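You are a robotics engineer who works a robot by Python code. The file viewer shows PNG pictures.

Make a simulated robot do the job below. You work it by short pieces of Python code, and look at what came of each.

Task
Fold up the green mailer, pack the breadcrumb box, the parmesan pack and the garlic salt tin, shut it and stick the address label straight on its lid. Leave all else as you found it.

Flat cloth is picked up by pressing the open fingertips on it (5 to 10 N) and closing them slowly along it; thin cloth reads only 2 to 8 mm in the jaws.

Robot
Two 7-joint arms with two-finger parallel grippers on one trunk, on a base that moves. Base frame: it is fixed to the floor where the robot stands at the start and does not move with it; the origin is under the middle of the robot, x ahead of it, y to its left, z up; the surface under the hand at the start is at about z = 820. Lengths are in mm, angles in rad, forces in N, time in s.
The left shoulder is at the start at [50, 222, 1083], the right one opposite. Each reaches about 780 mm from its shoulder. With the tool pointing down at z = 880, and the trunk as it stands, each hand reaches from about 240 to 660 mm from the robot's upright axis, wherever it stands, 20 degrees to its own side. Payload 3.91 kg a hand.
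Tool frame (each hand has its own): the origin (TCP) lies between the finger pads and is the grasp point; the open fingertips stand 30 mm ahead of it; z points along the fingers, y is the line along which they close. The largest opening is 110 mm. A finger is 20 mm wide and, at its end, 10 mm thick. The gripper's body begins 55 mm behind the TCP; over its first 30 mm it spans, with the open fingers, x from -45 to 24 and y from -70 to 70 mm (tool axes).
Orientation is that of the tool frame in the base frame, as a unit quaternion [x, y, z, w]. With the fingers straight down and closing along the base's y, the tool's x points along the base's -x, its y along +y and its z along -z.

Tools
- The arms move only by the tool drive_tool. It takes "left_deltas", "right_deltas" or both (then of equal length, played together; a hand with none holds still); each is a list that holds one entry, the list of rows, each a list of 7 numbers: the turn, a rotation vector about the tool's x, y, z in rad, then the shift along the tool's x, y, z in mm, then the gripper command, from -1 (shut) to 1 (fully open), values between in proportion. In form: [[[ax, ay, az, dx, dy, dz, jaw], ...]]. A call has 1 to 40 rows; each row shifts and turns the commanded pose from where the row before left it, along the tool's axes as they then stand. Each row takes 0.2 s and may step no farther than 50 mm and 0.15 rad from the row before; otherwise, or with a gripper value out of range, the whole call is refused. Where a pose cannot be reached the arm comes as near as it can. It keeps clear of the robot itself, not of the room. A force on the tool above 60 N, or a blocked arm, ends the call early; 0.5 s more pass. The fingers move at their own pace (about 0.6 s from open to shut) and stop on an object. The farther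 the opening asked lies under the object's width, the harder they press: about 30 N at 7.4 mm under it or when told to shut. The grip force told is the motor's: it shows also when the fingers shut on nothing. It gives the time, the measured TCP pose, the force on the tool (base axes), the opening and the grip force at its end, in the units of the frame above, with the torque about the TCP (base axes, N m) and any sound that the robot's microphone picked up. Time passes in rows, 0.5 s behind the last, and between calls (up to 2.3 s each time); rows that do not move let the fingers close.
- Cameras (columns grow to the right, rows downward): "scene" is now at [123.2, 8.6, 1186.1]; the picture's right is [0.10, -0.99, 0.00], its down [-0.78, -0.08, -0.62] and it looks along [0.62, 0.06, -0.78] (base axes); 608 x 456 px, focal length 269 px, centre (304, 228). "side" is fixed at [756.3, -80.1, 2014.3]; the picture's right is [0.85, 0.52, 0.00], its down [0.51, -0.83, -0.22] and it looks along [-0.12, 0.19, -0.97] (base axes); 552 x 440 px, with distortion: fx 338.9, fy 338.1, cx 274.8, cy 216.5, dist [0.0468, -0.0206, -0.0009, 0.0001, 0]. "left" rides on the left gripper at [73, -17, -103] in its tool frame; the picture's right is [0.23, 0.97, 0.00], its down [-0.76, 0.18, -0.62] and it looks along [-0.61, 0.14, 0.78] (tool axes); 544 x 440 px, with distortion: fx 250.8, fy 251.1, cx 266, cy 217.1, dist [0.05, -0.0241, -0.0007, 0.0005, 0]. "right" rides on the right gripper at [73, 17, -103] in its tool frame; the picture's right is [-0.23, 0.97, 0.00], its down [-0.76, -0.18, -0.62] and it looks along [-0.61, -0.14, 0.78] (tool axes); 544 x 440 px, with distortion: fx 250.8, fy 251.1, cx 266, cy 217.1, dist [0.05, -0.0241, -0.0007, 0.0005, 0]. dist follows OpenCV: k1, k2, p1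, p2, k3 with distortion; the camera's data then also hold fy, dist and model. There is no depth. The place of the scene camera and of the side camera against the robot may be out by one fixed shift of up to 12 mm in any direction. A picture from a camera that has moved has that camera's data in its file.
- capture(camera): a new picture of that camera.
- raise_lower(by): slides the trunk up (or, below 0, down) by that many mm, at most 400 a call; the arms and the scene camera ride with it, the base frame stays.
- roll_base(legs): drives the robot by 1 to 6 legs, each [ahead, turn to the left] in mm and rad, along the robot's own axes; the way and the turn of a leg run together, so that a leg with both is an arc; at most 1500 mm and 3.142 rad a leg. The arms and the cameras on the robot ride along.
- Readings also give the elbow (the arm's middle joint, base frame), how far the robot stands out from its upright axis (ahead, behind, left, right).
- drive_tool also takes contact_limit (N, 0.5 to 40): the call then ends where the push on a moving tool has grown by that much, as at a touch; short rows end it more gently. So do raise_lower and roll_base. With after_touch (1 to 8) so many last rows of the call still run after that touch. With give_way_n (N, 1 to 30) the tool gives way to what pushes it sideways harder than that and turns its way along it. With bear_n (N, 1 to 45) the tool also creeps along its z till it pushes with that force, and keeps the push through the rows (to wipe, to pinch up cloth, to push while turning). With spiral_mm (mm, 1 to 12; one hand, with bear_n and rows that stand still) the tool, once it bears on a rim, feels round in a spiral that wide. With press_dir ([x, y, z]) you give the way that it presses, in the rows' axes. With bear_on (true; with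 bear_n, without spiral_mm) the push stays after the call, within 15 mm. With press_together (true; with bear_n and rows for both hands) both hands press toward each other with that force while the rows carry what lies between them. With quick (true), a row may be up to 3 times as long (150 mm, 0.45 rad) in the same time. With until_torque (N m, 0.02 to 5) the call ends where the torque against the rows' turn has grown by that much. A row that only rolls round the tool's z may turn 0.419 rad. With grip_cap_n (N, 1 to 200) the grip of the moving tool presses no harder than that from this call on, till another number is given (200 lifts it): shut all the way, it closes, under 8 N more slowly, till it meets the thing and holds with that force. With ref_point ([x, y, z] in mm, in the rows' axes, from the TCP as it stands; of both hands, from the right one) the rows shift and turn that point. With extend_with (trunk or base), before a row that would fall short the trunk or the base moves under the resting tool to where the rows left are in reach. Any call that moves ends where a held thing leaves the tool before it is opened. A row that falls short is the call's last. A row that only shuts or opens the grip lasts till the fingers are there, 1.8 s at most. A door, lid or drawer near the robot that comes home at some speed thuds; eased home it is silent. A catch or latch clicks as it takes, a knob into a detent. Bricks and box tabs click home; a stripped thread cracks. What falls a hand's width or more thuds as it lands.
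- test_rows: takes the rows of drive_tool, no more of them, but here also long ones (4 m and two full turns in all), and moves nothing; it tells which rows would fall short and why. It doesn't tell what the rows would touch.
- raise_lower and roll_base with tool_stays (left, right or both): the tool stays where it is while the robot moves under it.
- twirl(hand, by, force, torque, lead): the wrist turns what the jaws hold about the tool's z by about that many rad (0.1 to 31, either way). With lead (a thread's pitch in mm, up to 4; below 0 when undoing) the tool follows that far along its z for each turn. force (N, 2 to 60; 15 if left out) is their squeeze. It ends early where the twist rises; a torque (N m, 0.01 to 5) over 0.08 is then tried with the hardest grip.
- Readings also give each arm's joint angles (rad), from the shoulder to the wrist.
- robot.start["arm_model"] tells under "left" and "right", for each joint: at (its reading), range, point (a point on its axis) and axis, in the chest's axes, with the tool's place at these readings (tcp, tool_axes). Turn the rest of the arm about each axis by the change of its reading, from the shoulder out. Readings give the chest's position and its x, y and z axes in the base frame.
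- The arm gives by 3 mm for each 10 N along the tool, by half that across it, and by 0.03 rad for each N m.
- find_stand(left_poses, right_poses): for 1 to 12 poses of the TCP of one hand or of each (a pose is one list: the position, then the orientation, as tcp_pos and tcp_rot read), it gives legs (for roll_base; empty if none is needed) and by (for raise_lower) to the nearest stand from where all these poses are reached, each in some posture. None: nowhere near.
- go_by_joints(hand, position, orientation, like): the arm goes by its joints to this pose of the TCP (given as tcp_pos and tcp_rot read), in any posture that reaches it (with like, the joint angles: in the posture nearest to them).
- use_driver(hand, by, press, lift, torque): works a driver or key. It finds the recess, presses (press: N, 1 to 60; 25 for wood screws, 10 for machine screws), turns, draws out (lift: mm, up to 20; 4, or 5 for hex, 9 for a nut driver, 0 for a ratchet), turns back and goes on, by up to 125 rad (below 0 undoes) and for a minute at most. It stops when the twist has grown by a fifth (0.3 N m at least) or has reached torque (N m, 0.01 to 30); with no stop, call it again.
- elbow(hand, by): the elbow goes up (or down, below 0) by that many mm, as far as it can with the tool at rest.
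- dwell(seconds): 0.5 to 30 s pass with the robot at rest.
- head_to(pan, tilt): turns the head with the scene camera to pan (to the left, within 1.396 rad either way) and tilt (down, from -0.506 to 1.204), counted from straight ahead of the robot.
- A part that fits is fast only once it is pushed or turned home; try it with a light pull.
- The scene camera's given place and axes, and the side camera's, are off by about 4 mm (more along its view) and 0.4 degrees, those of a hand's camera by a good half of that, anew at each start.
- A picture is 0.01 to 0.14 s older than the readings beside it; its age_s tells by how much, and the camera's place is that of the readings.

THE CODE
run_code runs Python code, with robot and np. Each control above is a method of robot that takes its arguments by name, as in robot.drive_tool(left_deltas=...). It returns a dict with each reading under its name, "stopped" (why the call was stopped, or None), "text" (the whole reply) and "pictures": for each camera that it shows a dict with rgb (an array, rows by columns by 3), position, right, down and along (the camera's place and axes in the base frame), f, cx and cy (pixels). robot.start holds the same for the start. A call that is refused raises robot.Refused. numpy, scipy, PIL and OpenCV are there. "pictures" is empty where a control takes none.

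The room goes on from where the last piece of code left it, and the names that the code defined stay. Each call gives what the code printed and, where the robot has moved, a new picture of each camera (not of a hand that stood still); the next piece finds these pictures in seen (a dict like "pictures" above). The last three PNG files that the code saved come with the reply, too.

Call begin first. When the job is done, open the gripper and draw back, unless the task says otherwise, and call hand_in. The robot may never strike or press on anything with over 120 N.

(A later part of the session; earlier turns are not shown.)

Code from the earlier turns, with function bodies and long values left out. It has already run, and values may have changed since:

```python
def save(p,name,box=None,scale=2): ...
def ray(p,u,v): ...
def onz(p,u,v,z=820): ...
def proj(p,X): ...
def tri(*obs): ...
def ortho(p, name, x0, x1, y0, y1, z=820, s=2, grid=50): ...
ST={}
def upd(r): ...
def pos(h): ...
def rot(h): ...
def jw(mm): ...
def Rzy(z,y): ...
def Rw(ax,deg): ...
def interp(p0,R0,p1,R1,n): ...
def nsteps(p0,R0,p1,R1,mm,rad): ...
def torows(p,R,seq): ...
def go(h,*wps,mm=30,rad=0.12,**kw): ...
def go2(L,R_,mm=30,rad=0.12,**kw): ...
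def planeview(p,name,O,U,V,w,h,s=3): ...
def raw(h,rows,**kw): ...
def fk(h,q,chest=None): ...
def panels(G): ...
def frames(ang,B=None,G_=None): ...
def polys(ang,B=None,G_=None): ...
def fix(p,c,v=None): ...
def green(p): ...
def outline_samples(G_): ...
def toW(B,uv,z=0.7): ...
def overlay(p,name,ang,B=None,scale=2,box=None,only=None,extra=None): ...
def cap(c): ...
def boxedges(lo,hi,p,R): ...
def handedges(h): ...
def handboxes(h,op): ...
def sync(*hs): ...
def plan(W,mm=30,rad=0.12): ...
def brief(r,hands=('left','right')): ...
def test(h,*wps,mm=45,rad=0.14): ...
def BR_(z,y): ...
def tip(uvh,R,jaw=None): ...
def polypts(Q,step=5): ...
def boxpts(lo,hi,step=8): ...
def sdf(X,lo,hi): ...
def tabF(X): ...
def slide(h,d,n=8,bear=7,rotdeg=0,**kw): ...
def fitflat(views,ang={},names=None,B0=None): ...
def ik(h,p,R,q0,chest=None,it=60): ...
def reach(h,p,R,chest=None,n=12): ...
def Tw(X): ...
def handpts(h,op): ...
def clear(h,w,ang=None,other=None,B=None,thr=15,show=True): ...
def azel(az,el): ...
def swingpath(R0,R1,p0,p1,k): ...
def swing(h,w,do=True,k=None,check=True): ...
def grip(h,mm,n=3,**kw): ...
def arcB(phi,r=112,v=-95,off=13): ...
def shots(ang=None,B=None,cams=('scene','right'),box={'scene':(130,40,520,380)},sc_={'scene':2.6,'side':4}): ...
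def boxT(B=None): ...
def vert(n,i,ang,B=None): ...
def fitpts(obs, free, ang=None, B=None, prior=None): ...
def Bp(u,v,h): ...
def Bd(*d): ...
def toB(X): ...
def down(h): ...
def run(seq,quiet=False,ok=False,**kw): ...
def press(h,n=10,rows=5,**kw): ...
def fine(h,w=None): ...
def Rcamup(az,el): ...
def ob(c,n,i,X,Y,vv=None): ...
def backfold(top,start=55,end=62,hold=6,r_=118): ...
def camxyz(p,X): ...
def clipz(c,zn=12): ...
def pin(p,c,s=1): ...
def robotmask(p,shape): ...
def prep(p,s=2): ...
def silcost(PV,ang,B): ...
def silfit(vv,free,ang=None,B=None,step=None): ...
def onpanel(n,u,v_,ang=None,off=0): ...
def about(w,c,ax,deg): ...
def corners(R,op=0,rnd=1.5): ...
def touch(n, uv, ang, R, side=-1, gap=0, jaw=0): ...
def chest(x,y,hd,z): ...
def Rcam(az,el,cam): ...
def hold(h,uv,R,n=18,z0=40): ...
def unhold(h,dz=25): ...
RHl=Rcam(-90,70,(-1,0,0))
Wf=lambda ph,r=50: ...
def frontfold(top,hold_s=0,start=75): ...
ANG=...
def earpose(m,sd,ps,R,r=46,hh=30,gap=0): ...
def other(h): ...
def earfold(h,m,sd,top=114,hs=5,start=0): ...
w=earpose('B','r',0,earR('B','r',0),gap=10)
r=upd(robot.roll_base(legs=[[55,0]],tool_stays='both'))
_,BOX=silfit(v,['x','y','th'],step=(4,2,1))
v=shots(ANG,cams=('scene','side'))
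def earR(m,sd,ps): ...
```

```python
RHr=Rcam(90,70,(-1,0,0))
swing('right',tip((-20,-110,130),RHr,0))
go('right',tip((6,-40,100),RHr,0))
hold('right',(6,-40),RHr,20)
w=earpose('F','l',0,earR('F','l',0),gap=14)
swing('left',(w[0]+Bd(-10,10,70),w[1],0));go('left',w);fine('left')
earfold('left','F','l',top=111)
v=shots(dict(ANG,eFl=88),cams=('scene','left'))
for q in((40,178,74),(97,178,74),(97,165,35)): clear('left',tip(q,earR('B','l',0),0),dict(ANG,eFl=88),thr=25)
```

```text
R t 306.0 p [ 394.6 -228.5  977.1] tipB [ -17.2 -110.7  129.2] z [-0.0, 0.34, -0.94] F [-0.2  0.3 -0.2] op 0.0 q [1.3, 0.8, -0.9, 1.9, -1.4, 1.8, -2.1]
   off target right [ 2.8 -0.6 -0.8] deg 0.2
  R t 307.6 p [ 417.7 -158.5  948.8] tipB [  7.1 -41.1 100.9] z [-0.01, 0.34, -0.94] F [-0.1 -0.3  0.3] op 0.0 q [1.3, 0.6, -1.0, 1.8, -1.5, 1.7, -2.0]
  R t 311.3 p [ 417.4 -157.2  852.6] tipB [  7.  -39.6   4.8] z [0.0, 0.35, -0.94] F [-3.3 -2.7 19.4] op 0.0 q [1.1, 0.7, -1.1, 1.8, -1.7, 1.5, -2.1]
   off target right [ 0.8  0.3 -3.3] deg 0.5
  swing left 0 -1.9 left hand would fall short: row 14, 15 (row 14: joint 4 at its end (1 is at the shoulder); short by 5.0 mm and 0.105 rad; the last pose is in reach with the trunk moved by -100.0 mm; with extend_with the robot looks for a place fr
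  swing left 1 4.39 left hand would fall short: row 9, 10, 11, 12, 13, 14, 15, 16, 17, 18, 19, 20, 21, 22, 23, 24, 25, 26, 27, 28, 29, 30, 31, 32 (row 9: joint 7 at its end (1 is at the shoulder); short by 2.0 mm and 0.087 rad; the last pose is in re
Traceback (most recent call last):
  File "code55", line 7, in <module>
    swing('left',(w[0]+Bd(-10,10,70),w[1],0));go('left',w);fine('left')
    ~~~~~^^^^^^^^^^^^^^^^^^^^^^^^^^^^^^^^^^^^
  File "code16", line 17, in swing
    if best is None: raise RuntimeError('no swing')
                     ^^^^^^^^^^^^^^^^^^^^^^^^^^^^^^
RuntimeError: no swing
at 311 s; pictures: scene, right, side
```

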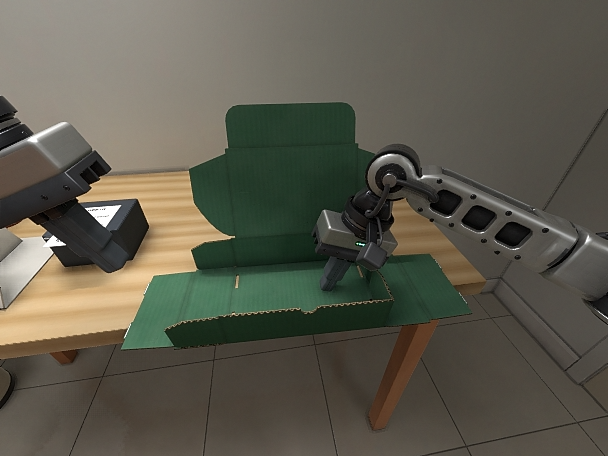

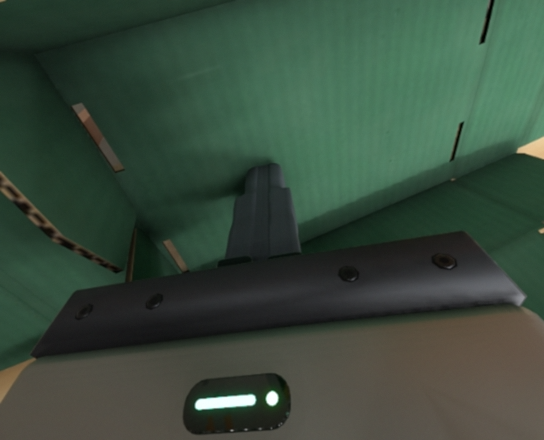

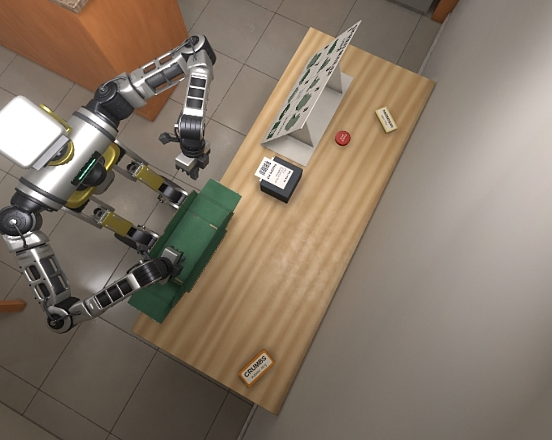

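```python
def earR(m,sd,ps):
    s=-1 if sd=='l' else 1
    az=np.interp(ps,[0,60,120],[84,84,88] if m=='F' else [91,83,75])
    return Rcam(s*az,34 if m=='F' else 40,(0,0,1))
w=earpose('F','l',0,earR('F','l',0),gap=12)
swing('left',(w[0]+Bd(0,10,70),w[1],0));go('left',w);fine('left')
earfold('left','F','l',top=111)
v=shots(dict(ANG,eFl=88),cams=('scene','left'))
for q in((40,178,74),(97,178,74),(97,165,35)): clear('left',tip(q,earR('B','l',0),0),dict(ANG,eFl=88),thr=25)
```

```text
L t 314.9 p [303.   86.8 936.8] tipB [-100.4  171.4  100.2] z [0.1, -0.82, -0.56] F [2.3 0.1 0.2] op 0.0 q [1.6, 1.4, -1.7, 2.3, -0.9, 0.8, -0.9]
  L t 316.0 p [302.8  78.2 866.7] tipB [-100.8  162.8   30.1] z [0.11, -0.82, -0.56] F [ 1.3  0.4 -0.4] op 0.0 q [1.4, 1.4, -1.8, 2.3, -1.0, 0.6, -1.0]
   off target left [-0.7  3.  -0.2] deg 0.4
   off target left [-0.7  3.   0. ] deg 0.5
  L t 317.0 p [303.2  74.8 866.7] tipB [-100.8  159.1   30.4] z [0.09, -0.83, -0.55] F [-0.1 -0.5 -0.3] op 0.0 q [1.4, 1.4, -1.8, 2.3, -1.0, 0.6, -1.0]
test left 11 : every row is in reach
  L t 321.5 p [375.5  21.6 869.8] tipB [-30.8 104.6  33.4] z [0.05, -0.83, -0.56] F [-0.1  0.7  0.9] op 0.0 q [1.5, 1.0, -1.7, 2.0, -0.9, 0.6, -1.0]
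  L t 326.5 p [375.7  21.6 869.4] tipB [-30.6 104.6  33. ] z [0.05, -0.83, -0.56] F [0.  1.3 0.1] op 0.0 q [1.5, 1.0, -1.7, 2.0, -0.9, 0.6, -1.0]
  R t 326.5 p [ 417.8 -157.   852.6] tipB [  7.5 -39.4   4.8] z [0.0, 0.35, -0.94] F [-1.2 -2.6 21. ] op 0.0 q [1.1, 0.7, -1.1, 1.8, -1.7, 1.5, -2.1]
   off target left [-1.2 -3.4  0.3] deg 0.4
   clr l [ 40. 178.  74.] 
   clr l [ 97. 178.  74.] tip/eBl:21
   clr l [ 97. 165.  35.] fin/eBl:9 tip/eBl:12 body/disp:22
at 328 s; pictures: scene, left, side, c.png, a.png, b.png
```

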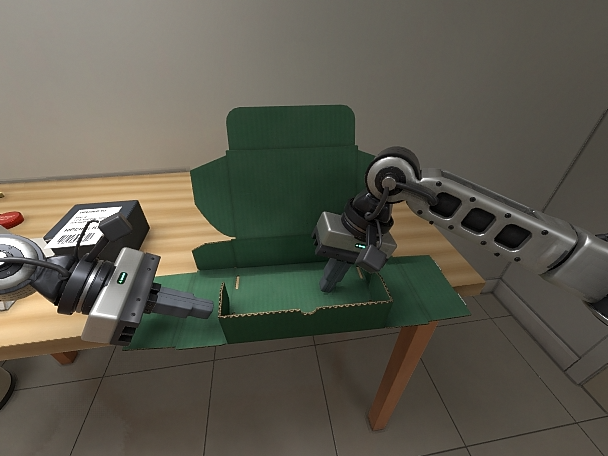

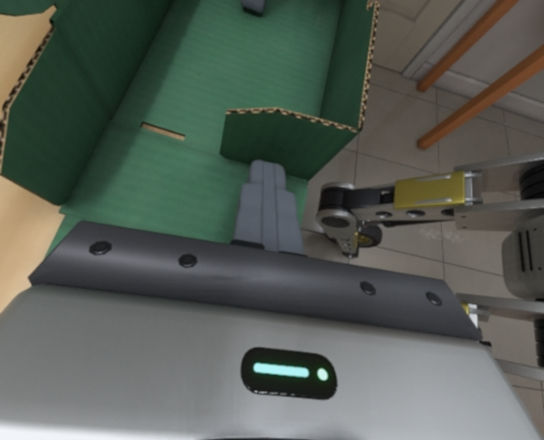

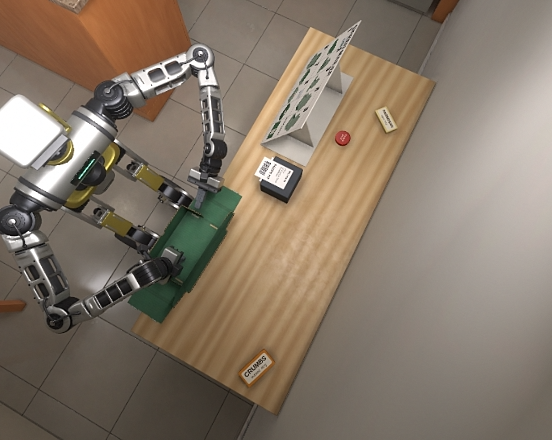

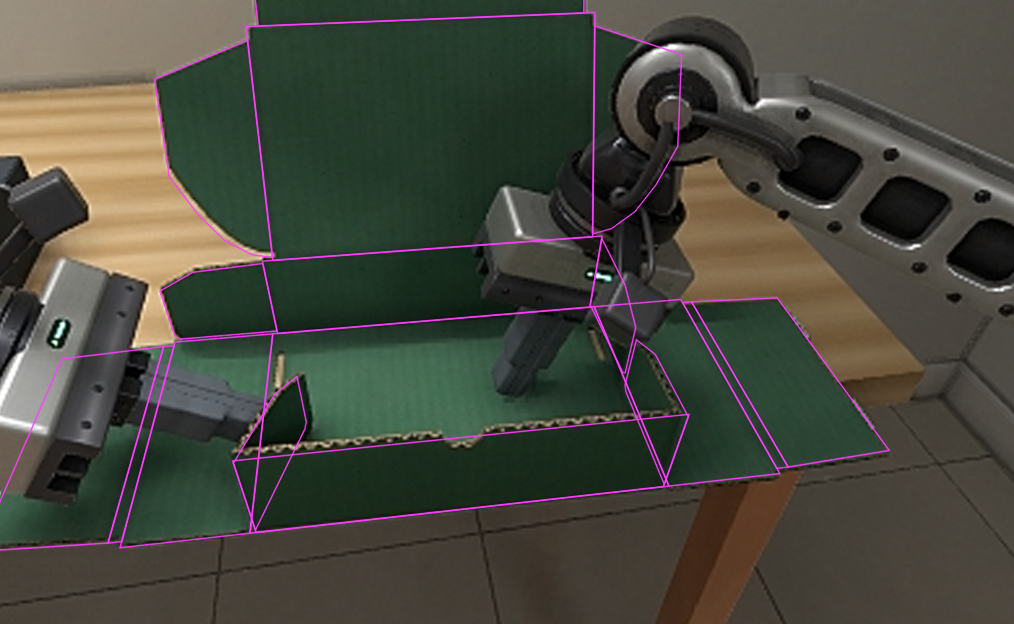

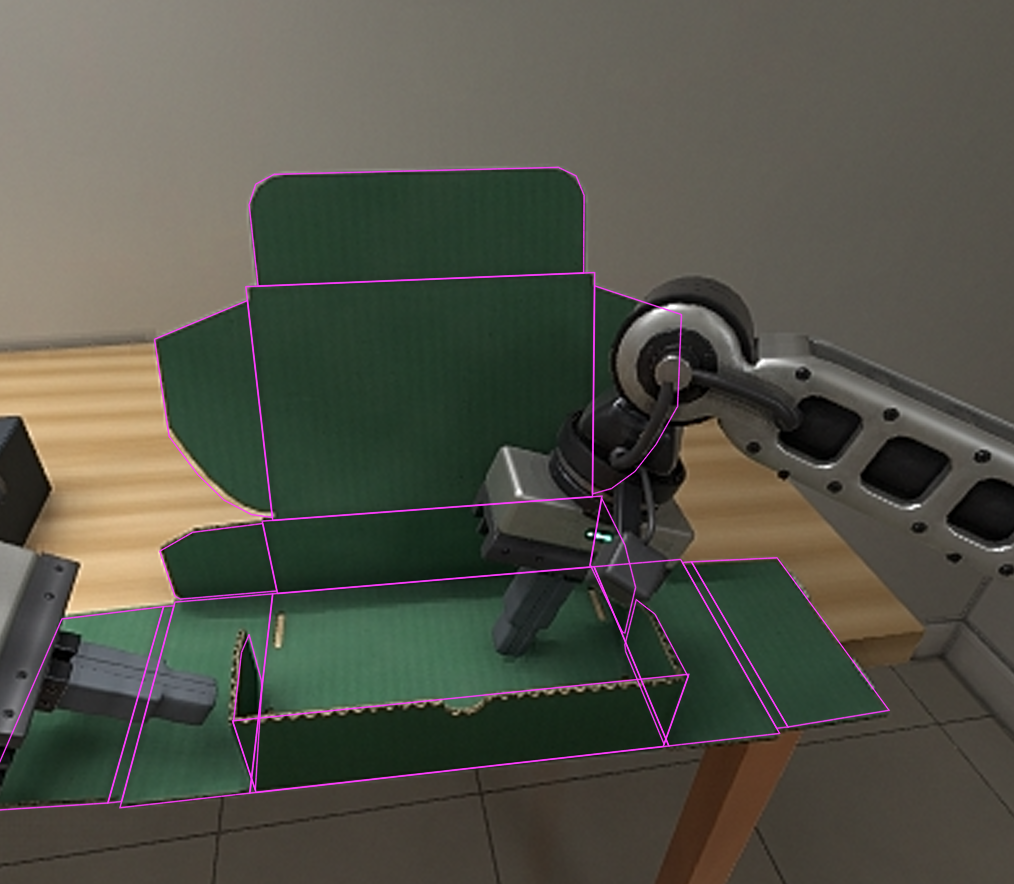

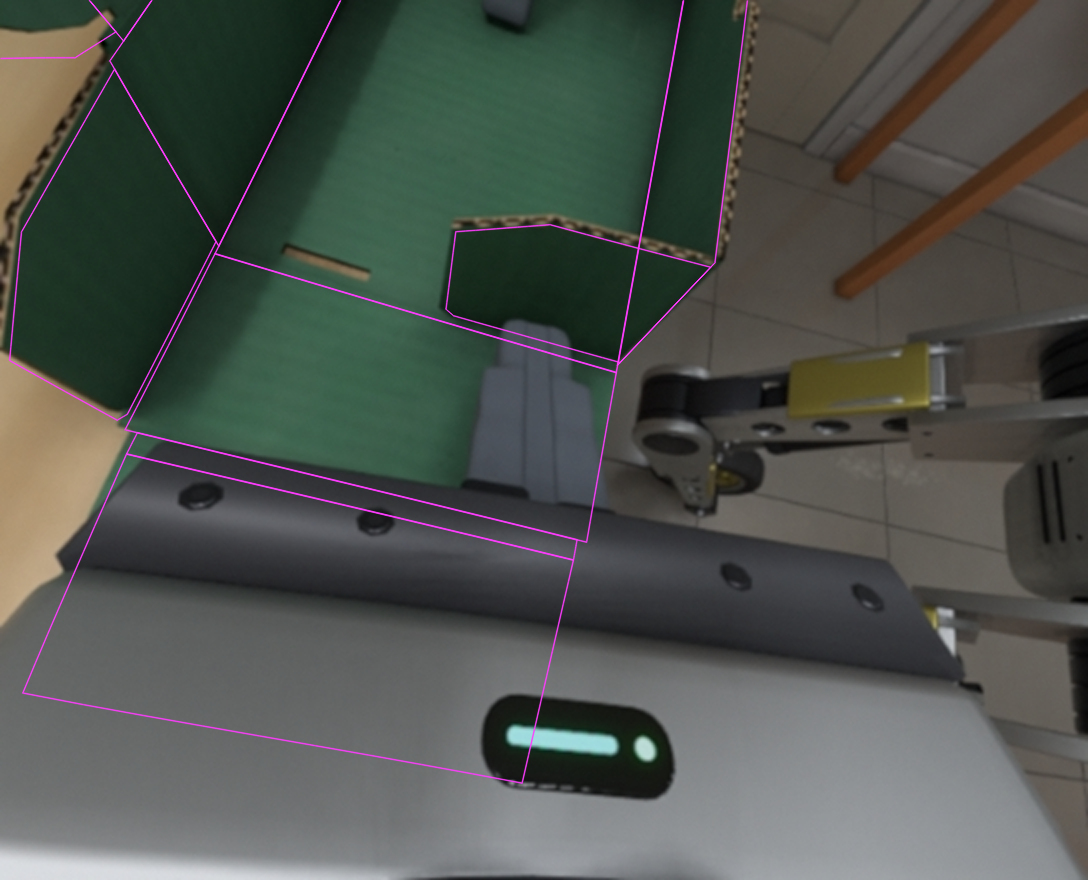

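```python
ANG['eFl']=88
R_=earR('B','l',0);w=earpose('B','l',0,R_,gap=9)
W=[tip((-30,170,60),R_,0),tip((40,180,78),R_,0),tip((96,180,78),R_,0),tip((96,168,50),R_,0),w]
t=test('left',*W);assert 'every row' in t['text']
go('left',*W,mm=20,contact_limit=6);print(ST['left_elbow'])
earfold('left','B','l',top=111)
v=shots(dict(ANG,eBl=88),cams=('scene','left'))
```

```text
test left 8 : every row is in reach
  L t 337.3 p [502.5  75.4 868.3] tipB [ 95.7 157.9  29.5] z [0.0, -0.77, -0.64] F [ 0.3  0.  -0.1] op 0.0 q [1.5, 0.8, -1.6, 1.4, -0.8, 1.0, -1.3]
   off target left [ 0.7 -1.7 -2.3] deg 0.5
[253.1, 354.1, 1037.3]
test left 11 : every row is in reach
  L t 341.7 p [431.5  18.4 869.6] tipB [ 29.5 102.8  30.8] z [0.19, -0.75, -0.64] F [0.4 1.6 0.9] op 0.0 q [1.6, 0.9, -1.9, 1.9, -1.1, 0.5, -0.7]
  L t 346.7 p [431.5  18.5 869.5] tipB [ 29.5 102.9  30.7] z [0.19, -0.75, -0.64] F [-0.2  0.8 -0.1] op 0.0 q [1.6, 0.9, -1.9, 1.9, -1.1, 0.5, -0.7]
  R t 346.7 p [ 417.8 -157.   852.5] tipB [  7.6 -39.3   4.7] z [0.01, 0.35, -0.94] F [ 0.1 -0.3 20. ] op 0.0 q [1.1, 0.7, -1.1, 1.8, -1.7, 1.5, -2.1]
at 349 s; pictures: scene, left, side, c.png, a.png, b.png
```

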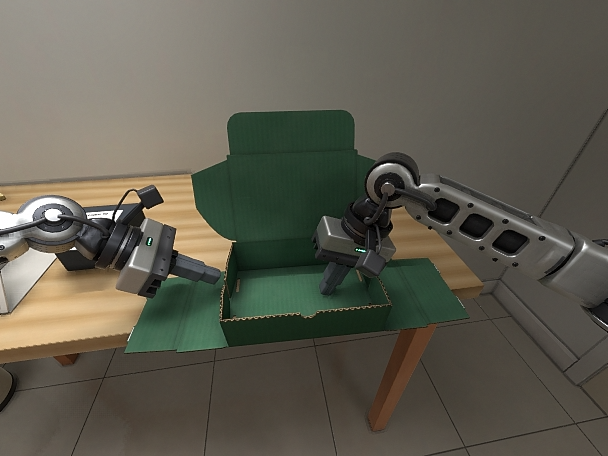

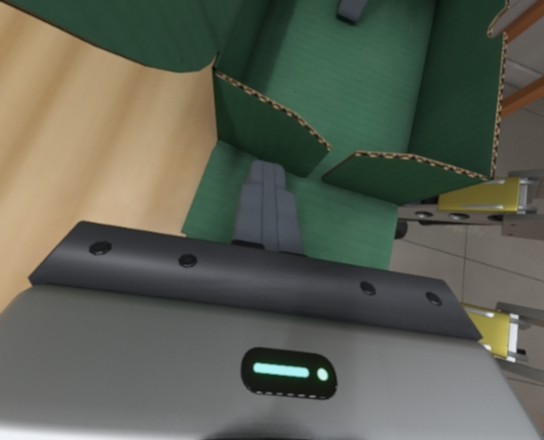

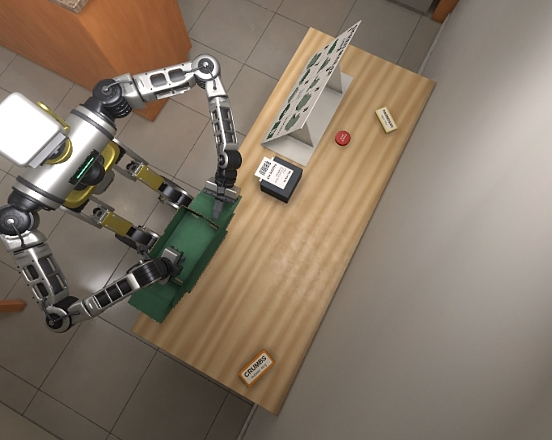

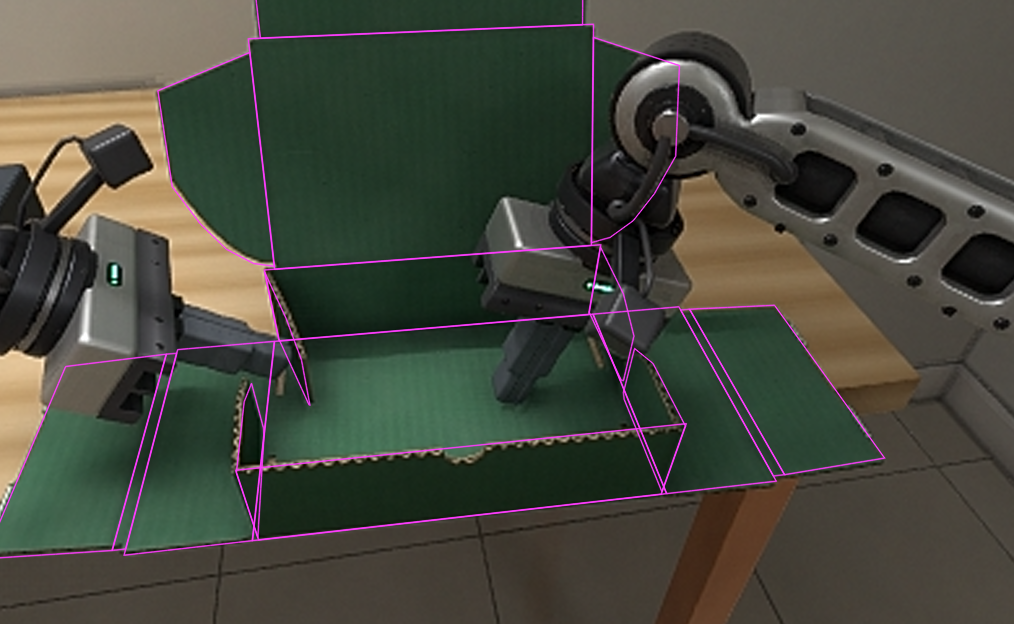

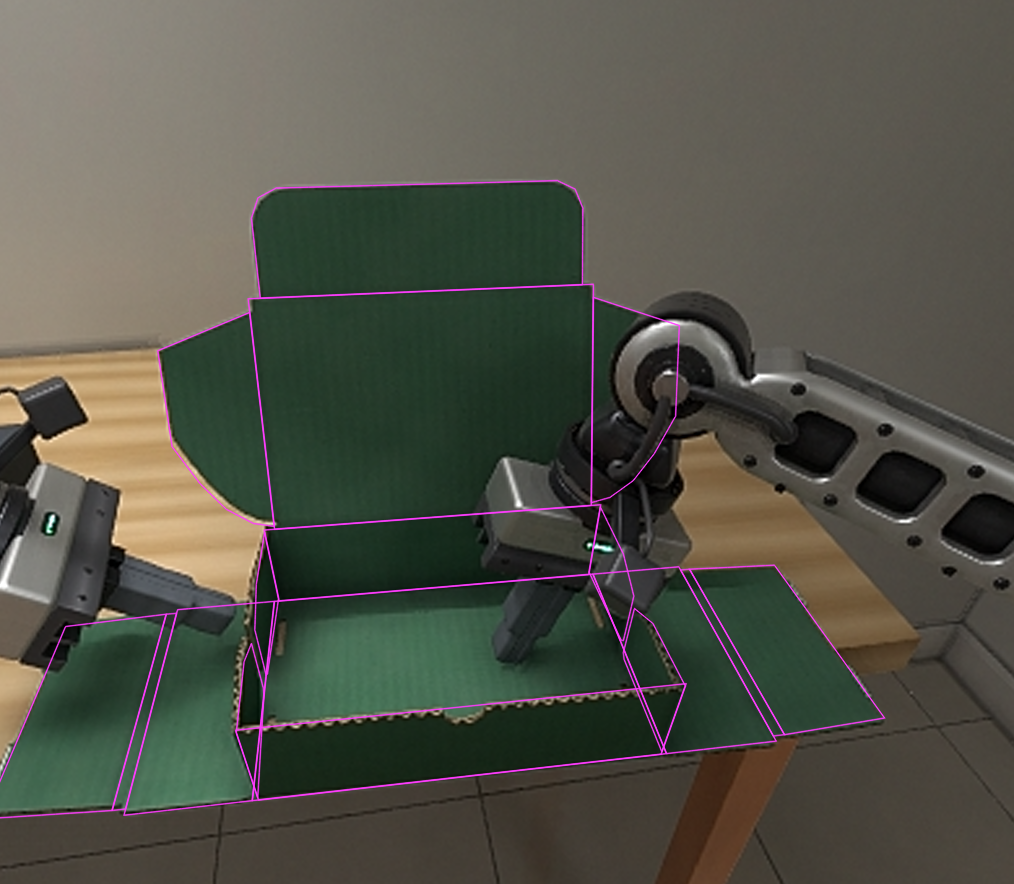

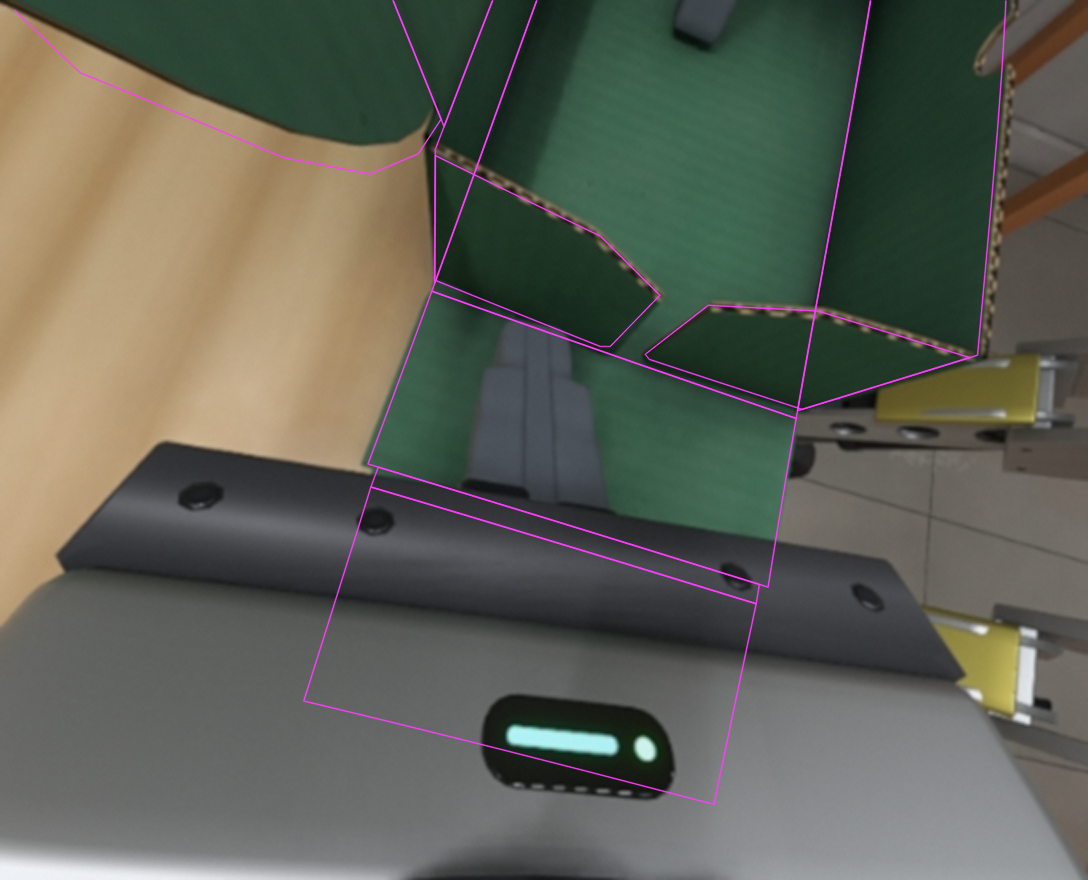

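```python
ANG['eBl']=88
def sideang(sd,o,s_,i): return dict(ANG,**{'o'+sd:o,'s'+sd:s_,'i'+sd:i})
def liftpose(sd,o,s_,i,R,u=-52,r=44):
    sg=1 if sd=='l' else -1
    return touch('i'+sd,(u,sg*(117+67+7+r)),sideang(sd,o,s_,i),R)
RL=Rcam(-55,15,(0,0,1))
w0=tip((-56,236,-20),RL,0);clear('left',w0,thr=25);clear('left',tip((-100,290,-15),RL,0),thr=25)
ST1=[(0,4,4),(6,10,9),(15,14,12),(27,15,13),(40,15,13),(52,15,13),(64,15,13),(76,15,13),(88,15,13),(90,28,22),(90,40,32)]
for a in ST1: clear('left',liftpose('l',*a,RL),sideang('l',*a),other=other('left'),thr=15)
W=[tip((10,175,60),earR('B','l',60),0),tip((-60,230,70),Rcam(-75,25,(0,0,1)),0),tip((-105,290,45),RL,0),tip((-100,290,-15),RL,0)]
for w in W: clear('left',w,thr=25)
test('left',*W,w0,*[liftpose('l',*a,RL) for a in ST1])
```

```text
clr l [-56. 236. -20.] fin/il:4 tip/il:5 tip/table:13 body/table:23 fin/table:23
   clr l [-100.  290.  -15.] 
   clr l [-52.  236.2  -4.2] fin/il:-2 tip/il:-1 tip/table:10
   clr l [-52.  235.7  16.9] tip/il:2 fin/il:5 tip/table:14
   clr l [-52.  229.6  41. ] tip/il:2 fin/il:10
   clr l [-52.  217.2  65.3] tip/il:2 fin/il:14
   clr l [-52.  199.2  86.6] tip/il:3
   clr l [-52.  178.3 102.1] tip/il:3
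   clr l [-52.  154.2 112.6] tip/il:3
   clr l [-52.  128.8 117.5] tip/il:2
   clr l [-52.  105.7 118. ] tip/il:1
   clr l [-52.   86.5 110.4] tip/il:1
   clr l [-52.   74.   97.5] tip/il:2 fin/il:14
   clr l [ 10. 175.  60.] 
   clr l [-60. 230.  70.] 
   clr l [-105.  290.   45.] 
   clr l [-100.  290.  -15.] 
test left 23 : left hand would fall short: row 20, 21 (row 20: joint 4 at its end (1 is at the shoulder); short by 9.0 mm and 0.0 rad; another posture of the arm reaches the last pose; with extend_with the robot looks for a place from which the rows are in reach)
at 349 s; pictures: scene, side
```

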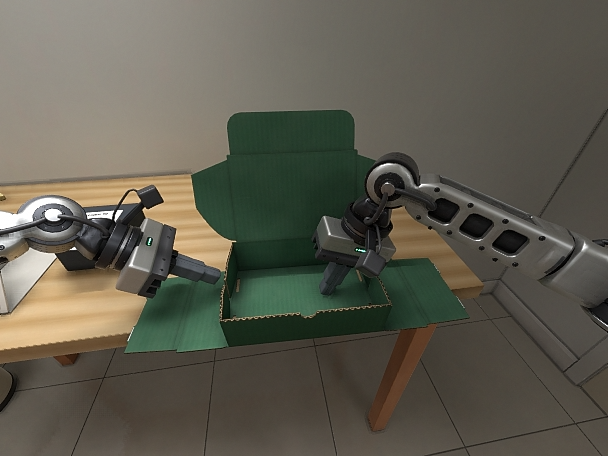

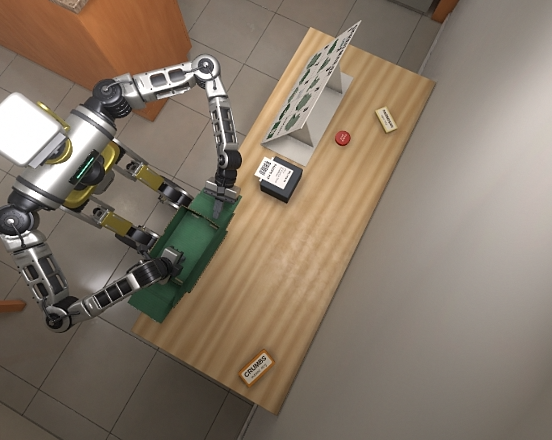

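```python
def liftR(sd,o): return Rcam((-1 if sd=='l' else 1)*np.interp(o,[15,70],[55,82]),15,(0,0,1))
WL=[liftpose('l',*a,liftR('l',a[0])) for a in ST1]
for w,a in zip(WL,ST1): clear('left',w,sideang('l',*a),other=other('left'),thr=12)
t=test('left',*W,w0,*WL);assert 'every row' in t['text']
go('left',*W);fine('left');go('left',w0,mm=12,contact_limit=5)
v=shots(ANG,cams=('scene','left'))
```

```text
clr l [-52.  236.2  -4.2] fin/il:-2 tip/il:-1 tip/table:10
   clr l [-52.  235.7  16.9] tip/il:2 fin/il:5
   clr l [-52.  229.6  41. ] tip/il:2 fin/il:10
   clr l [-52.  216.8  65.6] tip/il:2
   clr l [-52.  197.9  87.1] tip/il:2
   clr l [-52.  176.  102.5] tip/il:2
   clr l [-52.  151.1 112.4] tip/il:1
   clr l [-52.  125.  116.6] tip/il:1
   clr l [-52.  102.2 116.3] tip/il:2
   clr l [-52.   84.7 108.3] tip/il:1
   clr l [-52.   73.6  96.2] tip/il:2
test left 23 : every row is in reach
  L t 351.6 p [288.3 200.9 810. ] tipB [-99.2 286.5 -17.4] z [0.56, -0.78, -0.26] F [0.  0.2 0.5] op 0.0 q [1.5, 1.7, -2.3, 2.1, 0.3, 0.5, -2.6]
   off target left [ 0.9 -3.3 -2.5] deg 0.3
   off target left [ 1.2 -3.5 -2.1] deg 0.4
  L t 352.7 p [287.2 204.4 812.7] tipB [-100.1  290.2  -14.7] z [0.57, -0.78, -0.26] F [-0.6  0.  -0.3] op 0.0 q [1.5, 1.7, -2.3, 2.1, 0.3, 0.5, -2.6]
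  L t 355.9 p [332.1 150.2 808.1] tipB [-56.2 235.2 -19.3] z [0.57, -0.78, -0.26] F [ 0.1 -0.3  0.5] op 0.0 q [1.5, 1.5, -2.3, 2.1, 0.8, 0.4, -3.0]
at 356 s; pictures: scene, left, side, a.png, b.png
```

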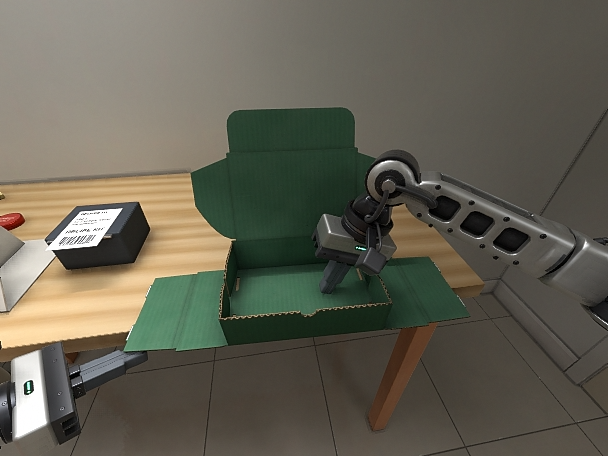

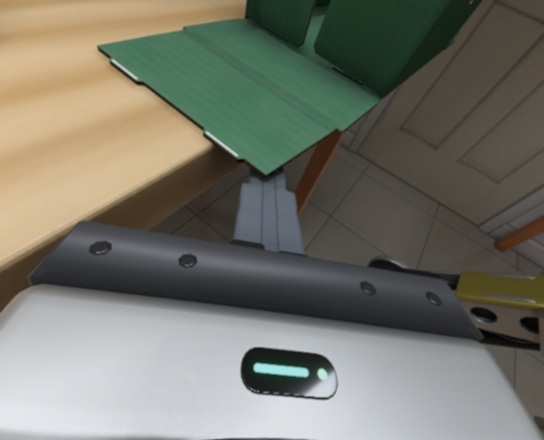

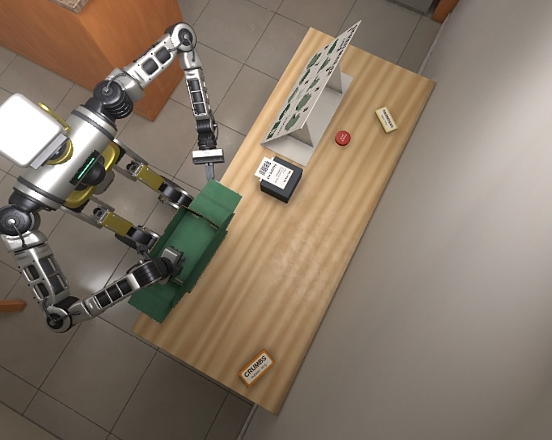

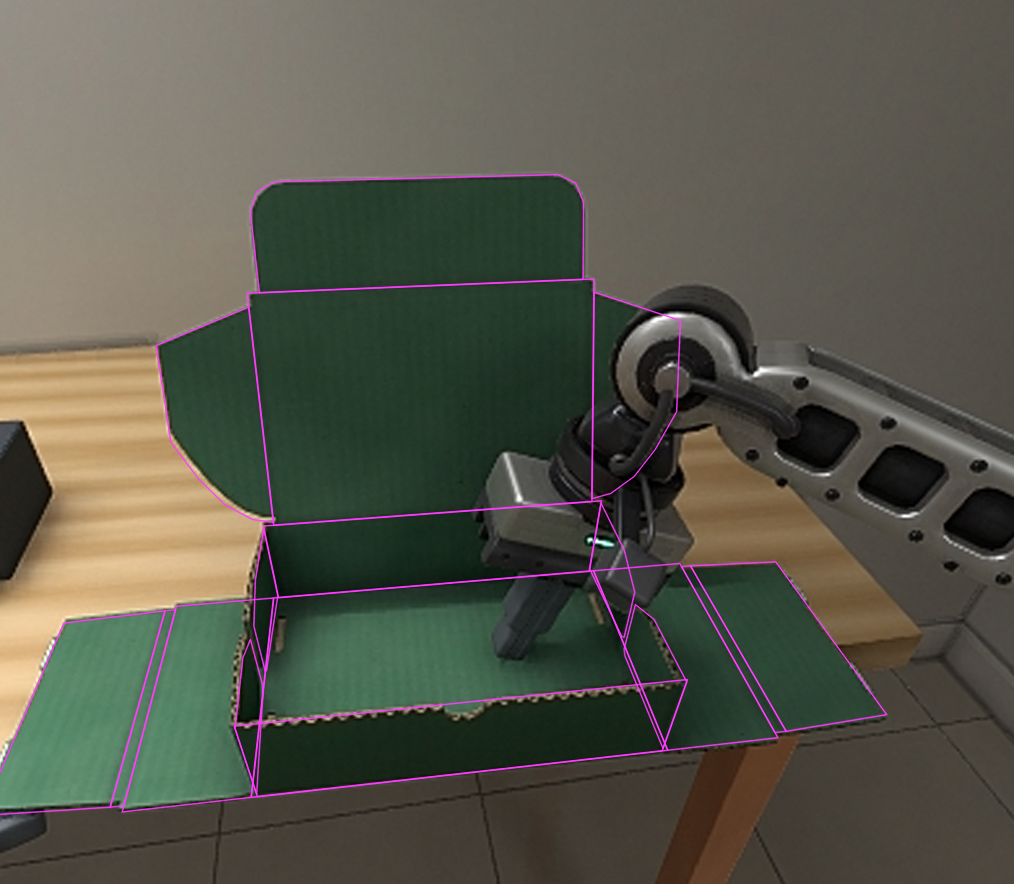

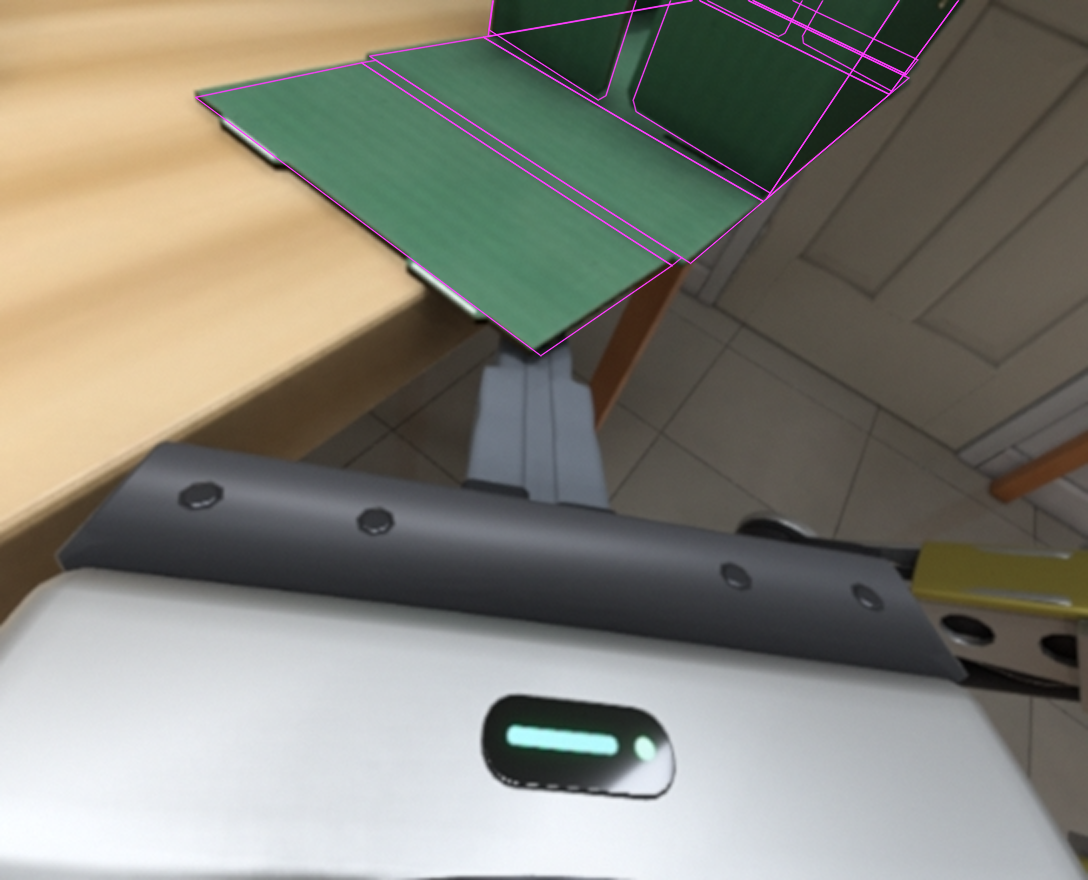

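```python
t=test('left',*WL);assert 'every row' in t['text']
r=go('left',*WL[:6],(None,None),(None,None),mm=8);brief(r,['right'])
v=shots(sideang('l',*ST1[5]),cams=('scene','left'))
```

```text
test left 11 : every row is in reach
  L t 360.8 p [344.1  96.1 931.4] tipB [-53.4 176.9 103.9] z [0.3, -0.92, -0.26] F [-0.2  1.8 -1.5] op 0.0 q [1.6, 1.5, -1.9, 2.2, -0.3, 0.5, -1.6]
  R t 360.8 p [ 417.9 -157.   852.6] tipB [  7.7 -39.3   4.8] z [0.01, 0.35, -0.94] F [-0.7 -0.4 19.5] op 0.0 q [1.1, 0.7, -1.1, 1.8, -1.7, 1.5, -2.1]
at 361 s; pictures: scene, left, side, a.png, b.png
```

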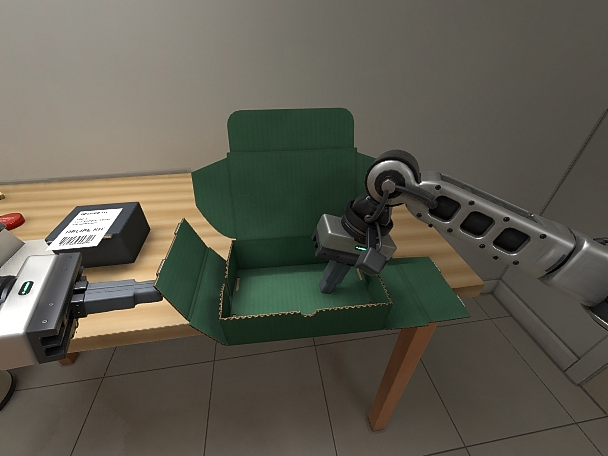

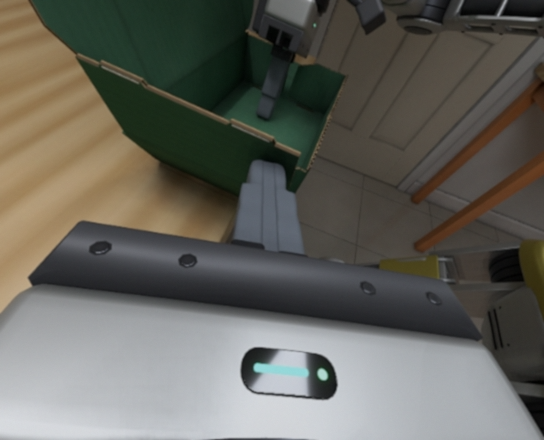

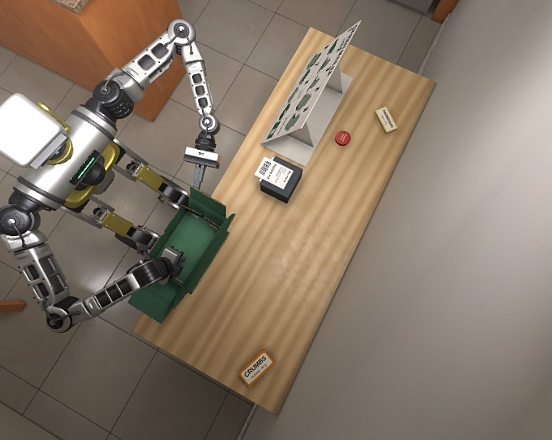

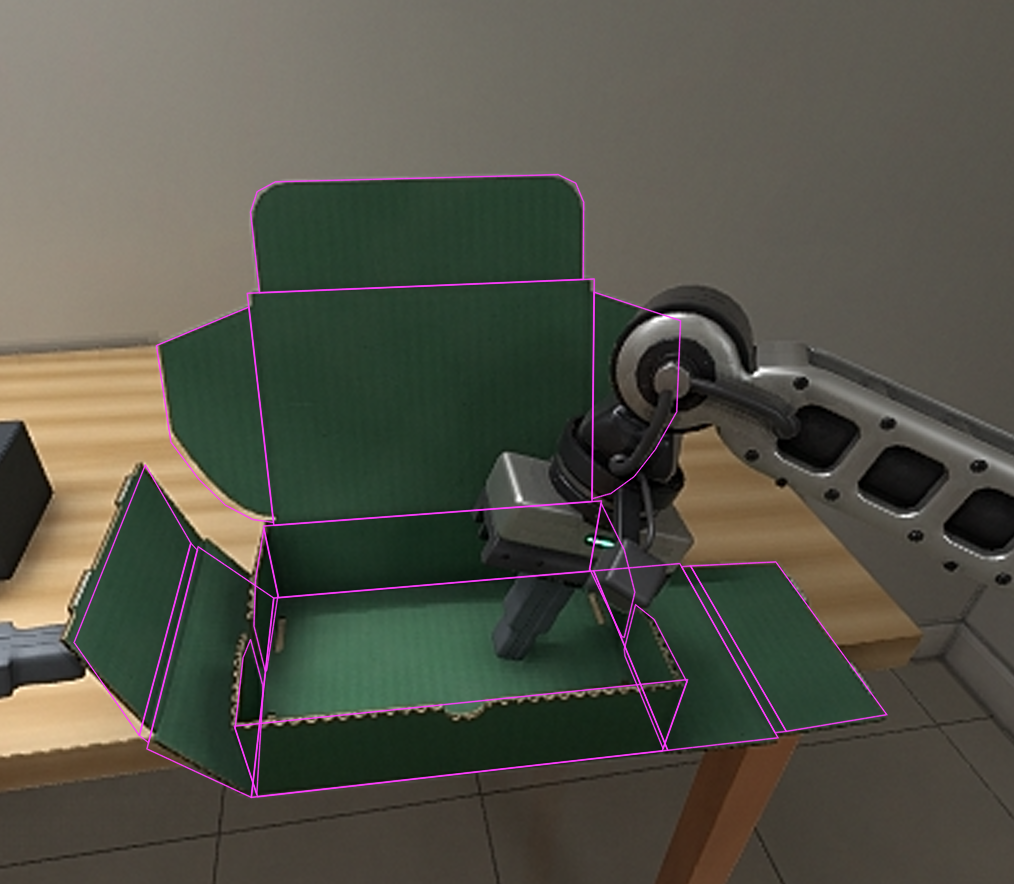

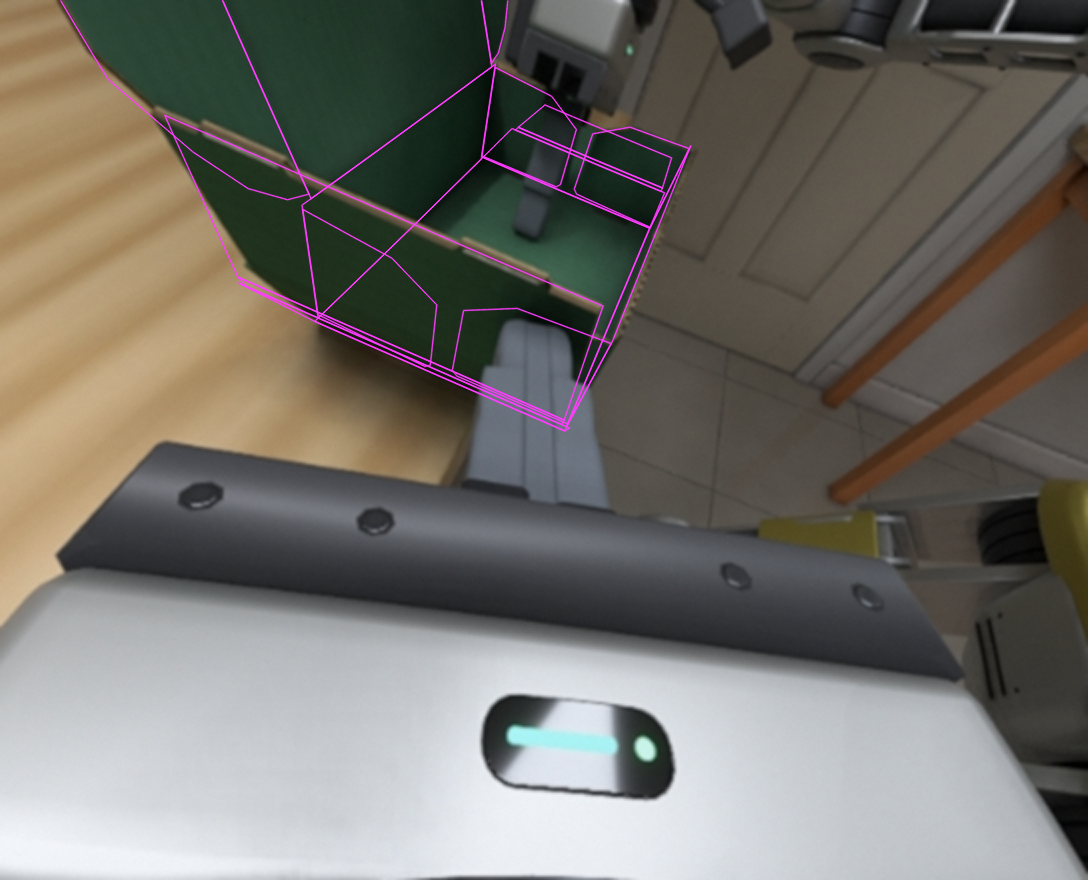

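```python
ST2=[(64,12,10),(76,12,10),(88,12,10),(90,26,20),(90,40,30),(90,50,38)]
def liftR2(sd,a): return Rcam((-1 if sd=='l' else 1)*np.interp(a[0],[15,70],[55,84]),np.interp(sum(a),[100,180],[15,35]),(0,0,1))
WL2=[liftpose('l',*a,liftR2('l',a),u=np.interp(sum(a),[80,120],[-50,-35])) for a in ST2]
for w,a in zip(WL2,ST2): clear('left',w,sideang('l',*a),other=other('left'),thr=14)
t=test('left',*WL2);assert 'every row' in t['text']
r=go('left',*WL2,(None,None),(None,None),mm=7,contact_limit=15);brief(r,['right'])
v=shots(sideang('l',*ST2[-1]),cams=('scene','left','right'))
```

```text
clr l [-47.8 156.7 111.7] tip/il:2
   clr l [-43.3 130.6 117.2] tip/il:2
   clr l [-38.7 105.5 117.3] tip/il:1
   clr l [-35.   86.  108.9] tip/il:1
   clr l [-35.   73.7  95.7] tip/il:1
   clr l [-35.   67.9  83.1] tip/il:1
test left 6 : every row is in reach
  L t 366.6 p [370.5 -13.9 920.6] tipB [-34.7  69.4  84.1] z [0.11, -0.82, -0.56] F [0.3 0.4 2. ] op 0.0 q [2.0, 0.8, -2.3, 2.1, -0.5, 0.3, -1.1]
  R t 366.6 p [ 417.9 -157.   852.6] tipB [  7.7 -39.3   4.8] z [0.01, 0.35, -0.94] F [-0.9 -0.3 20.5] op 0.0 q [1.1, 0.7, -1.1, 1.8, -1.7, 1.5, -2.1]
at 367 s; pictures: scene, left, side, a.png, b.png, c.png
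```

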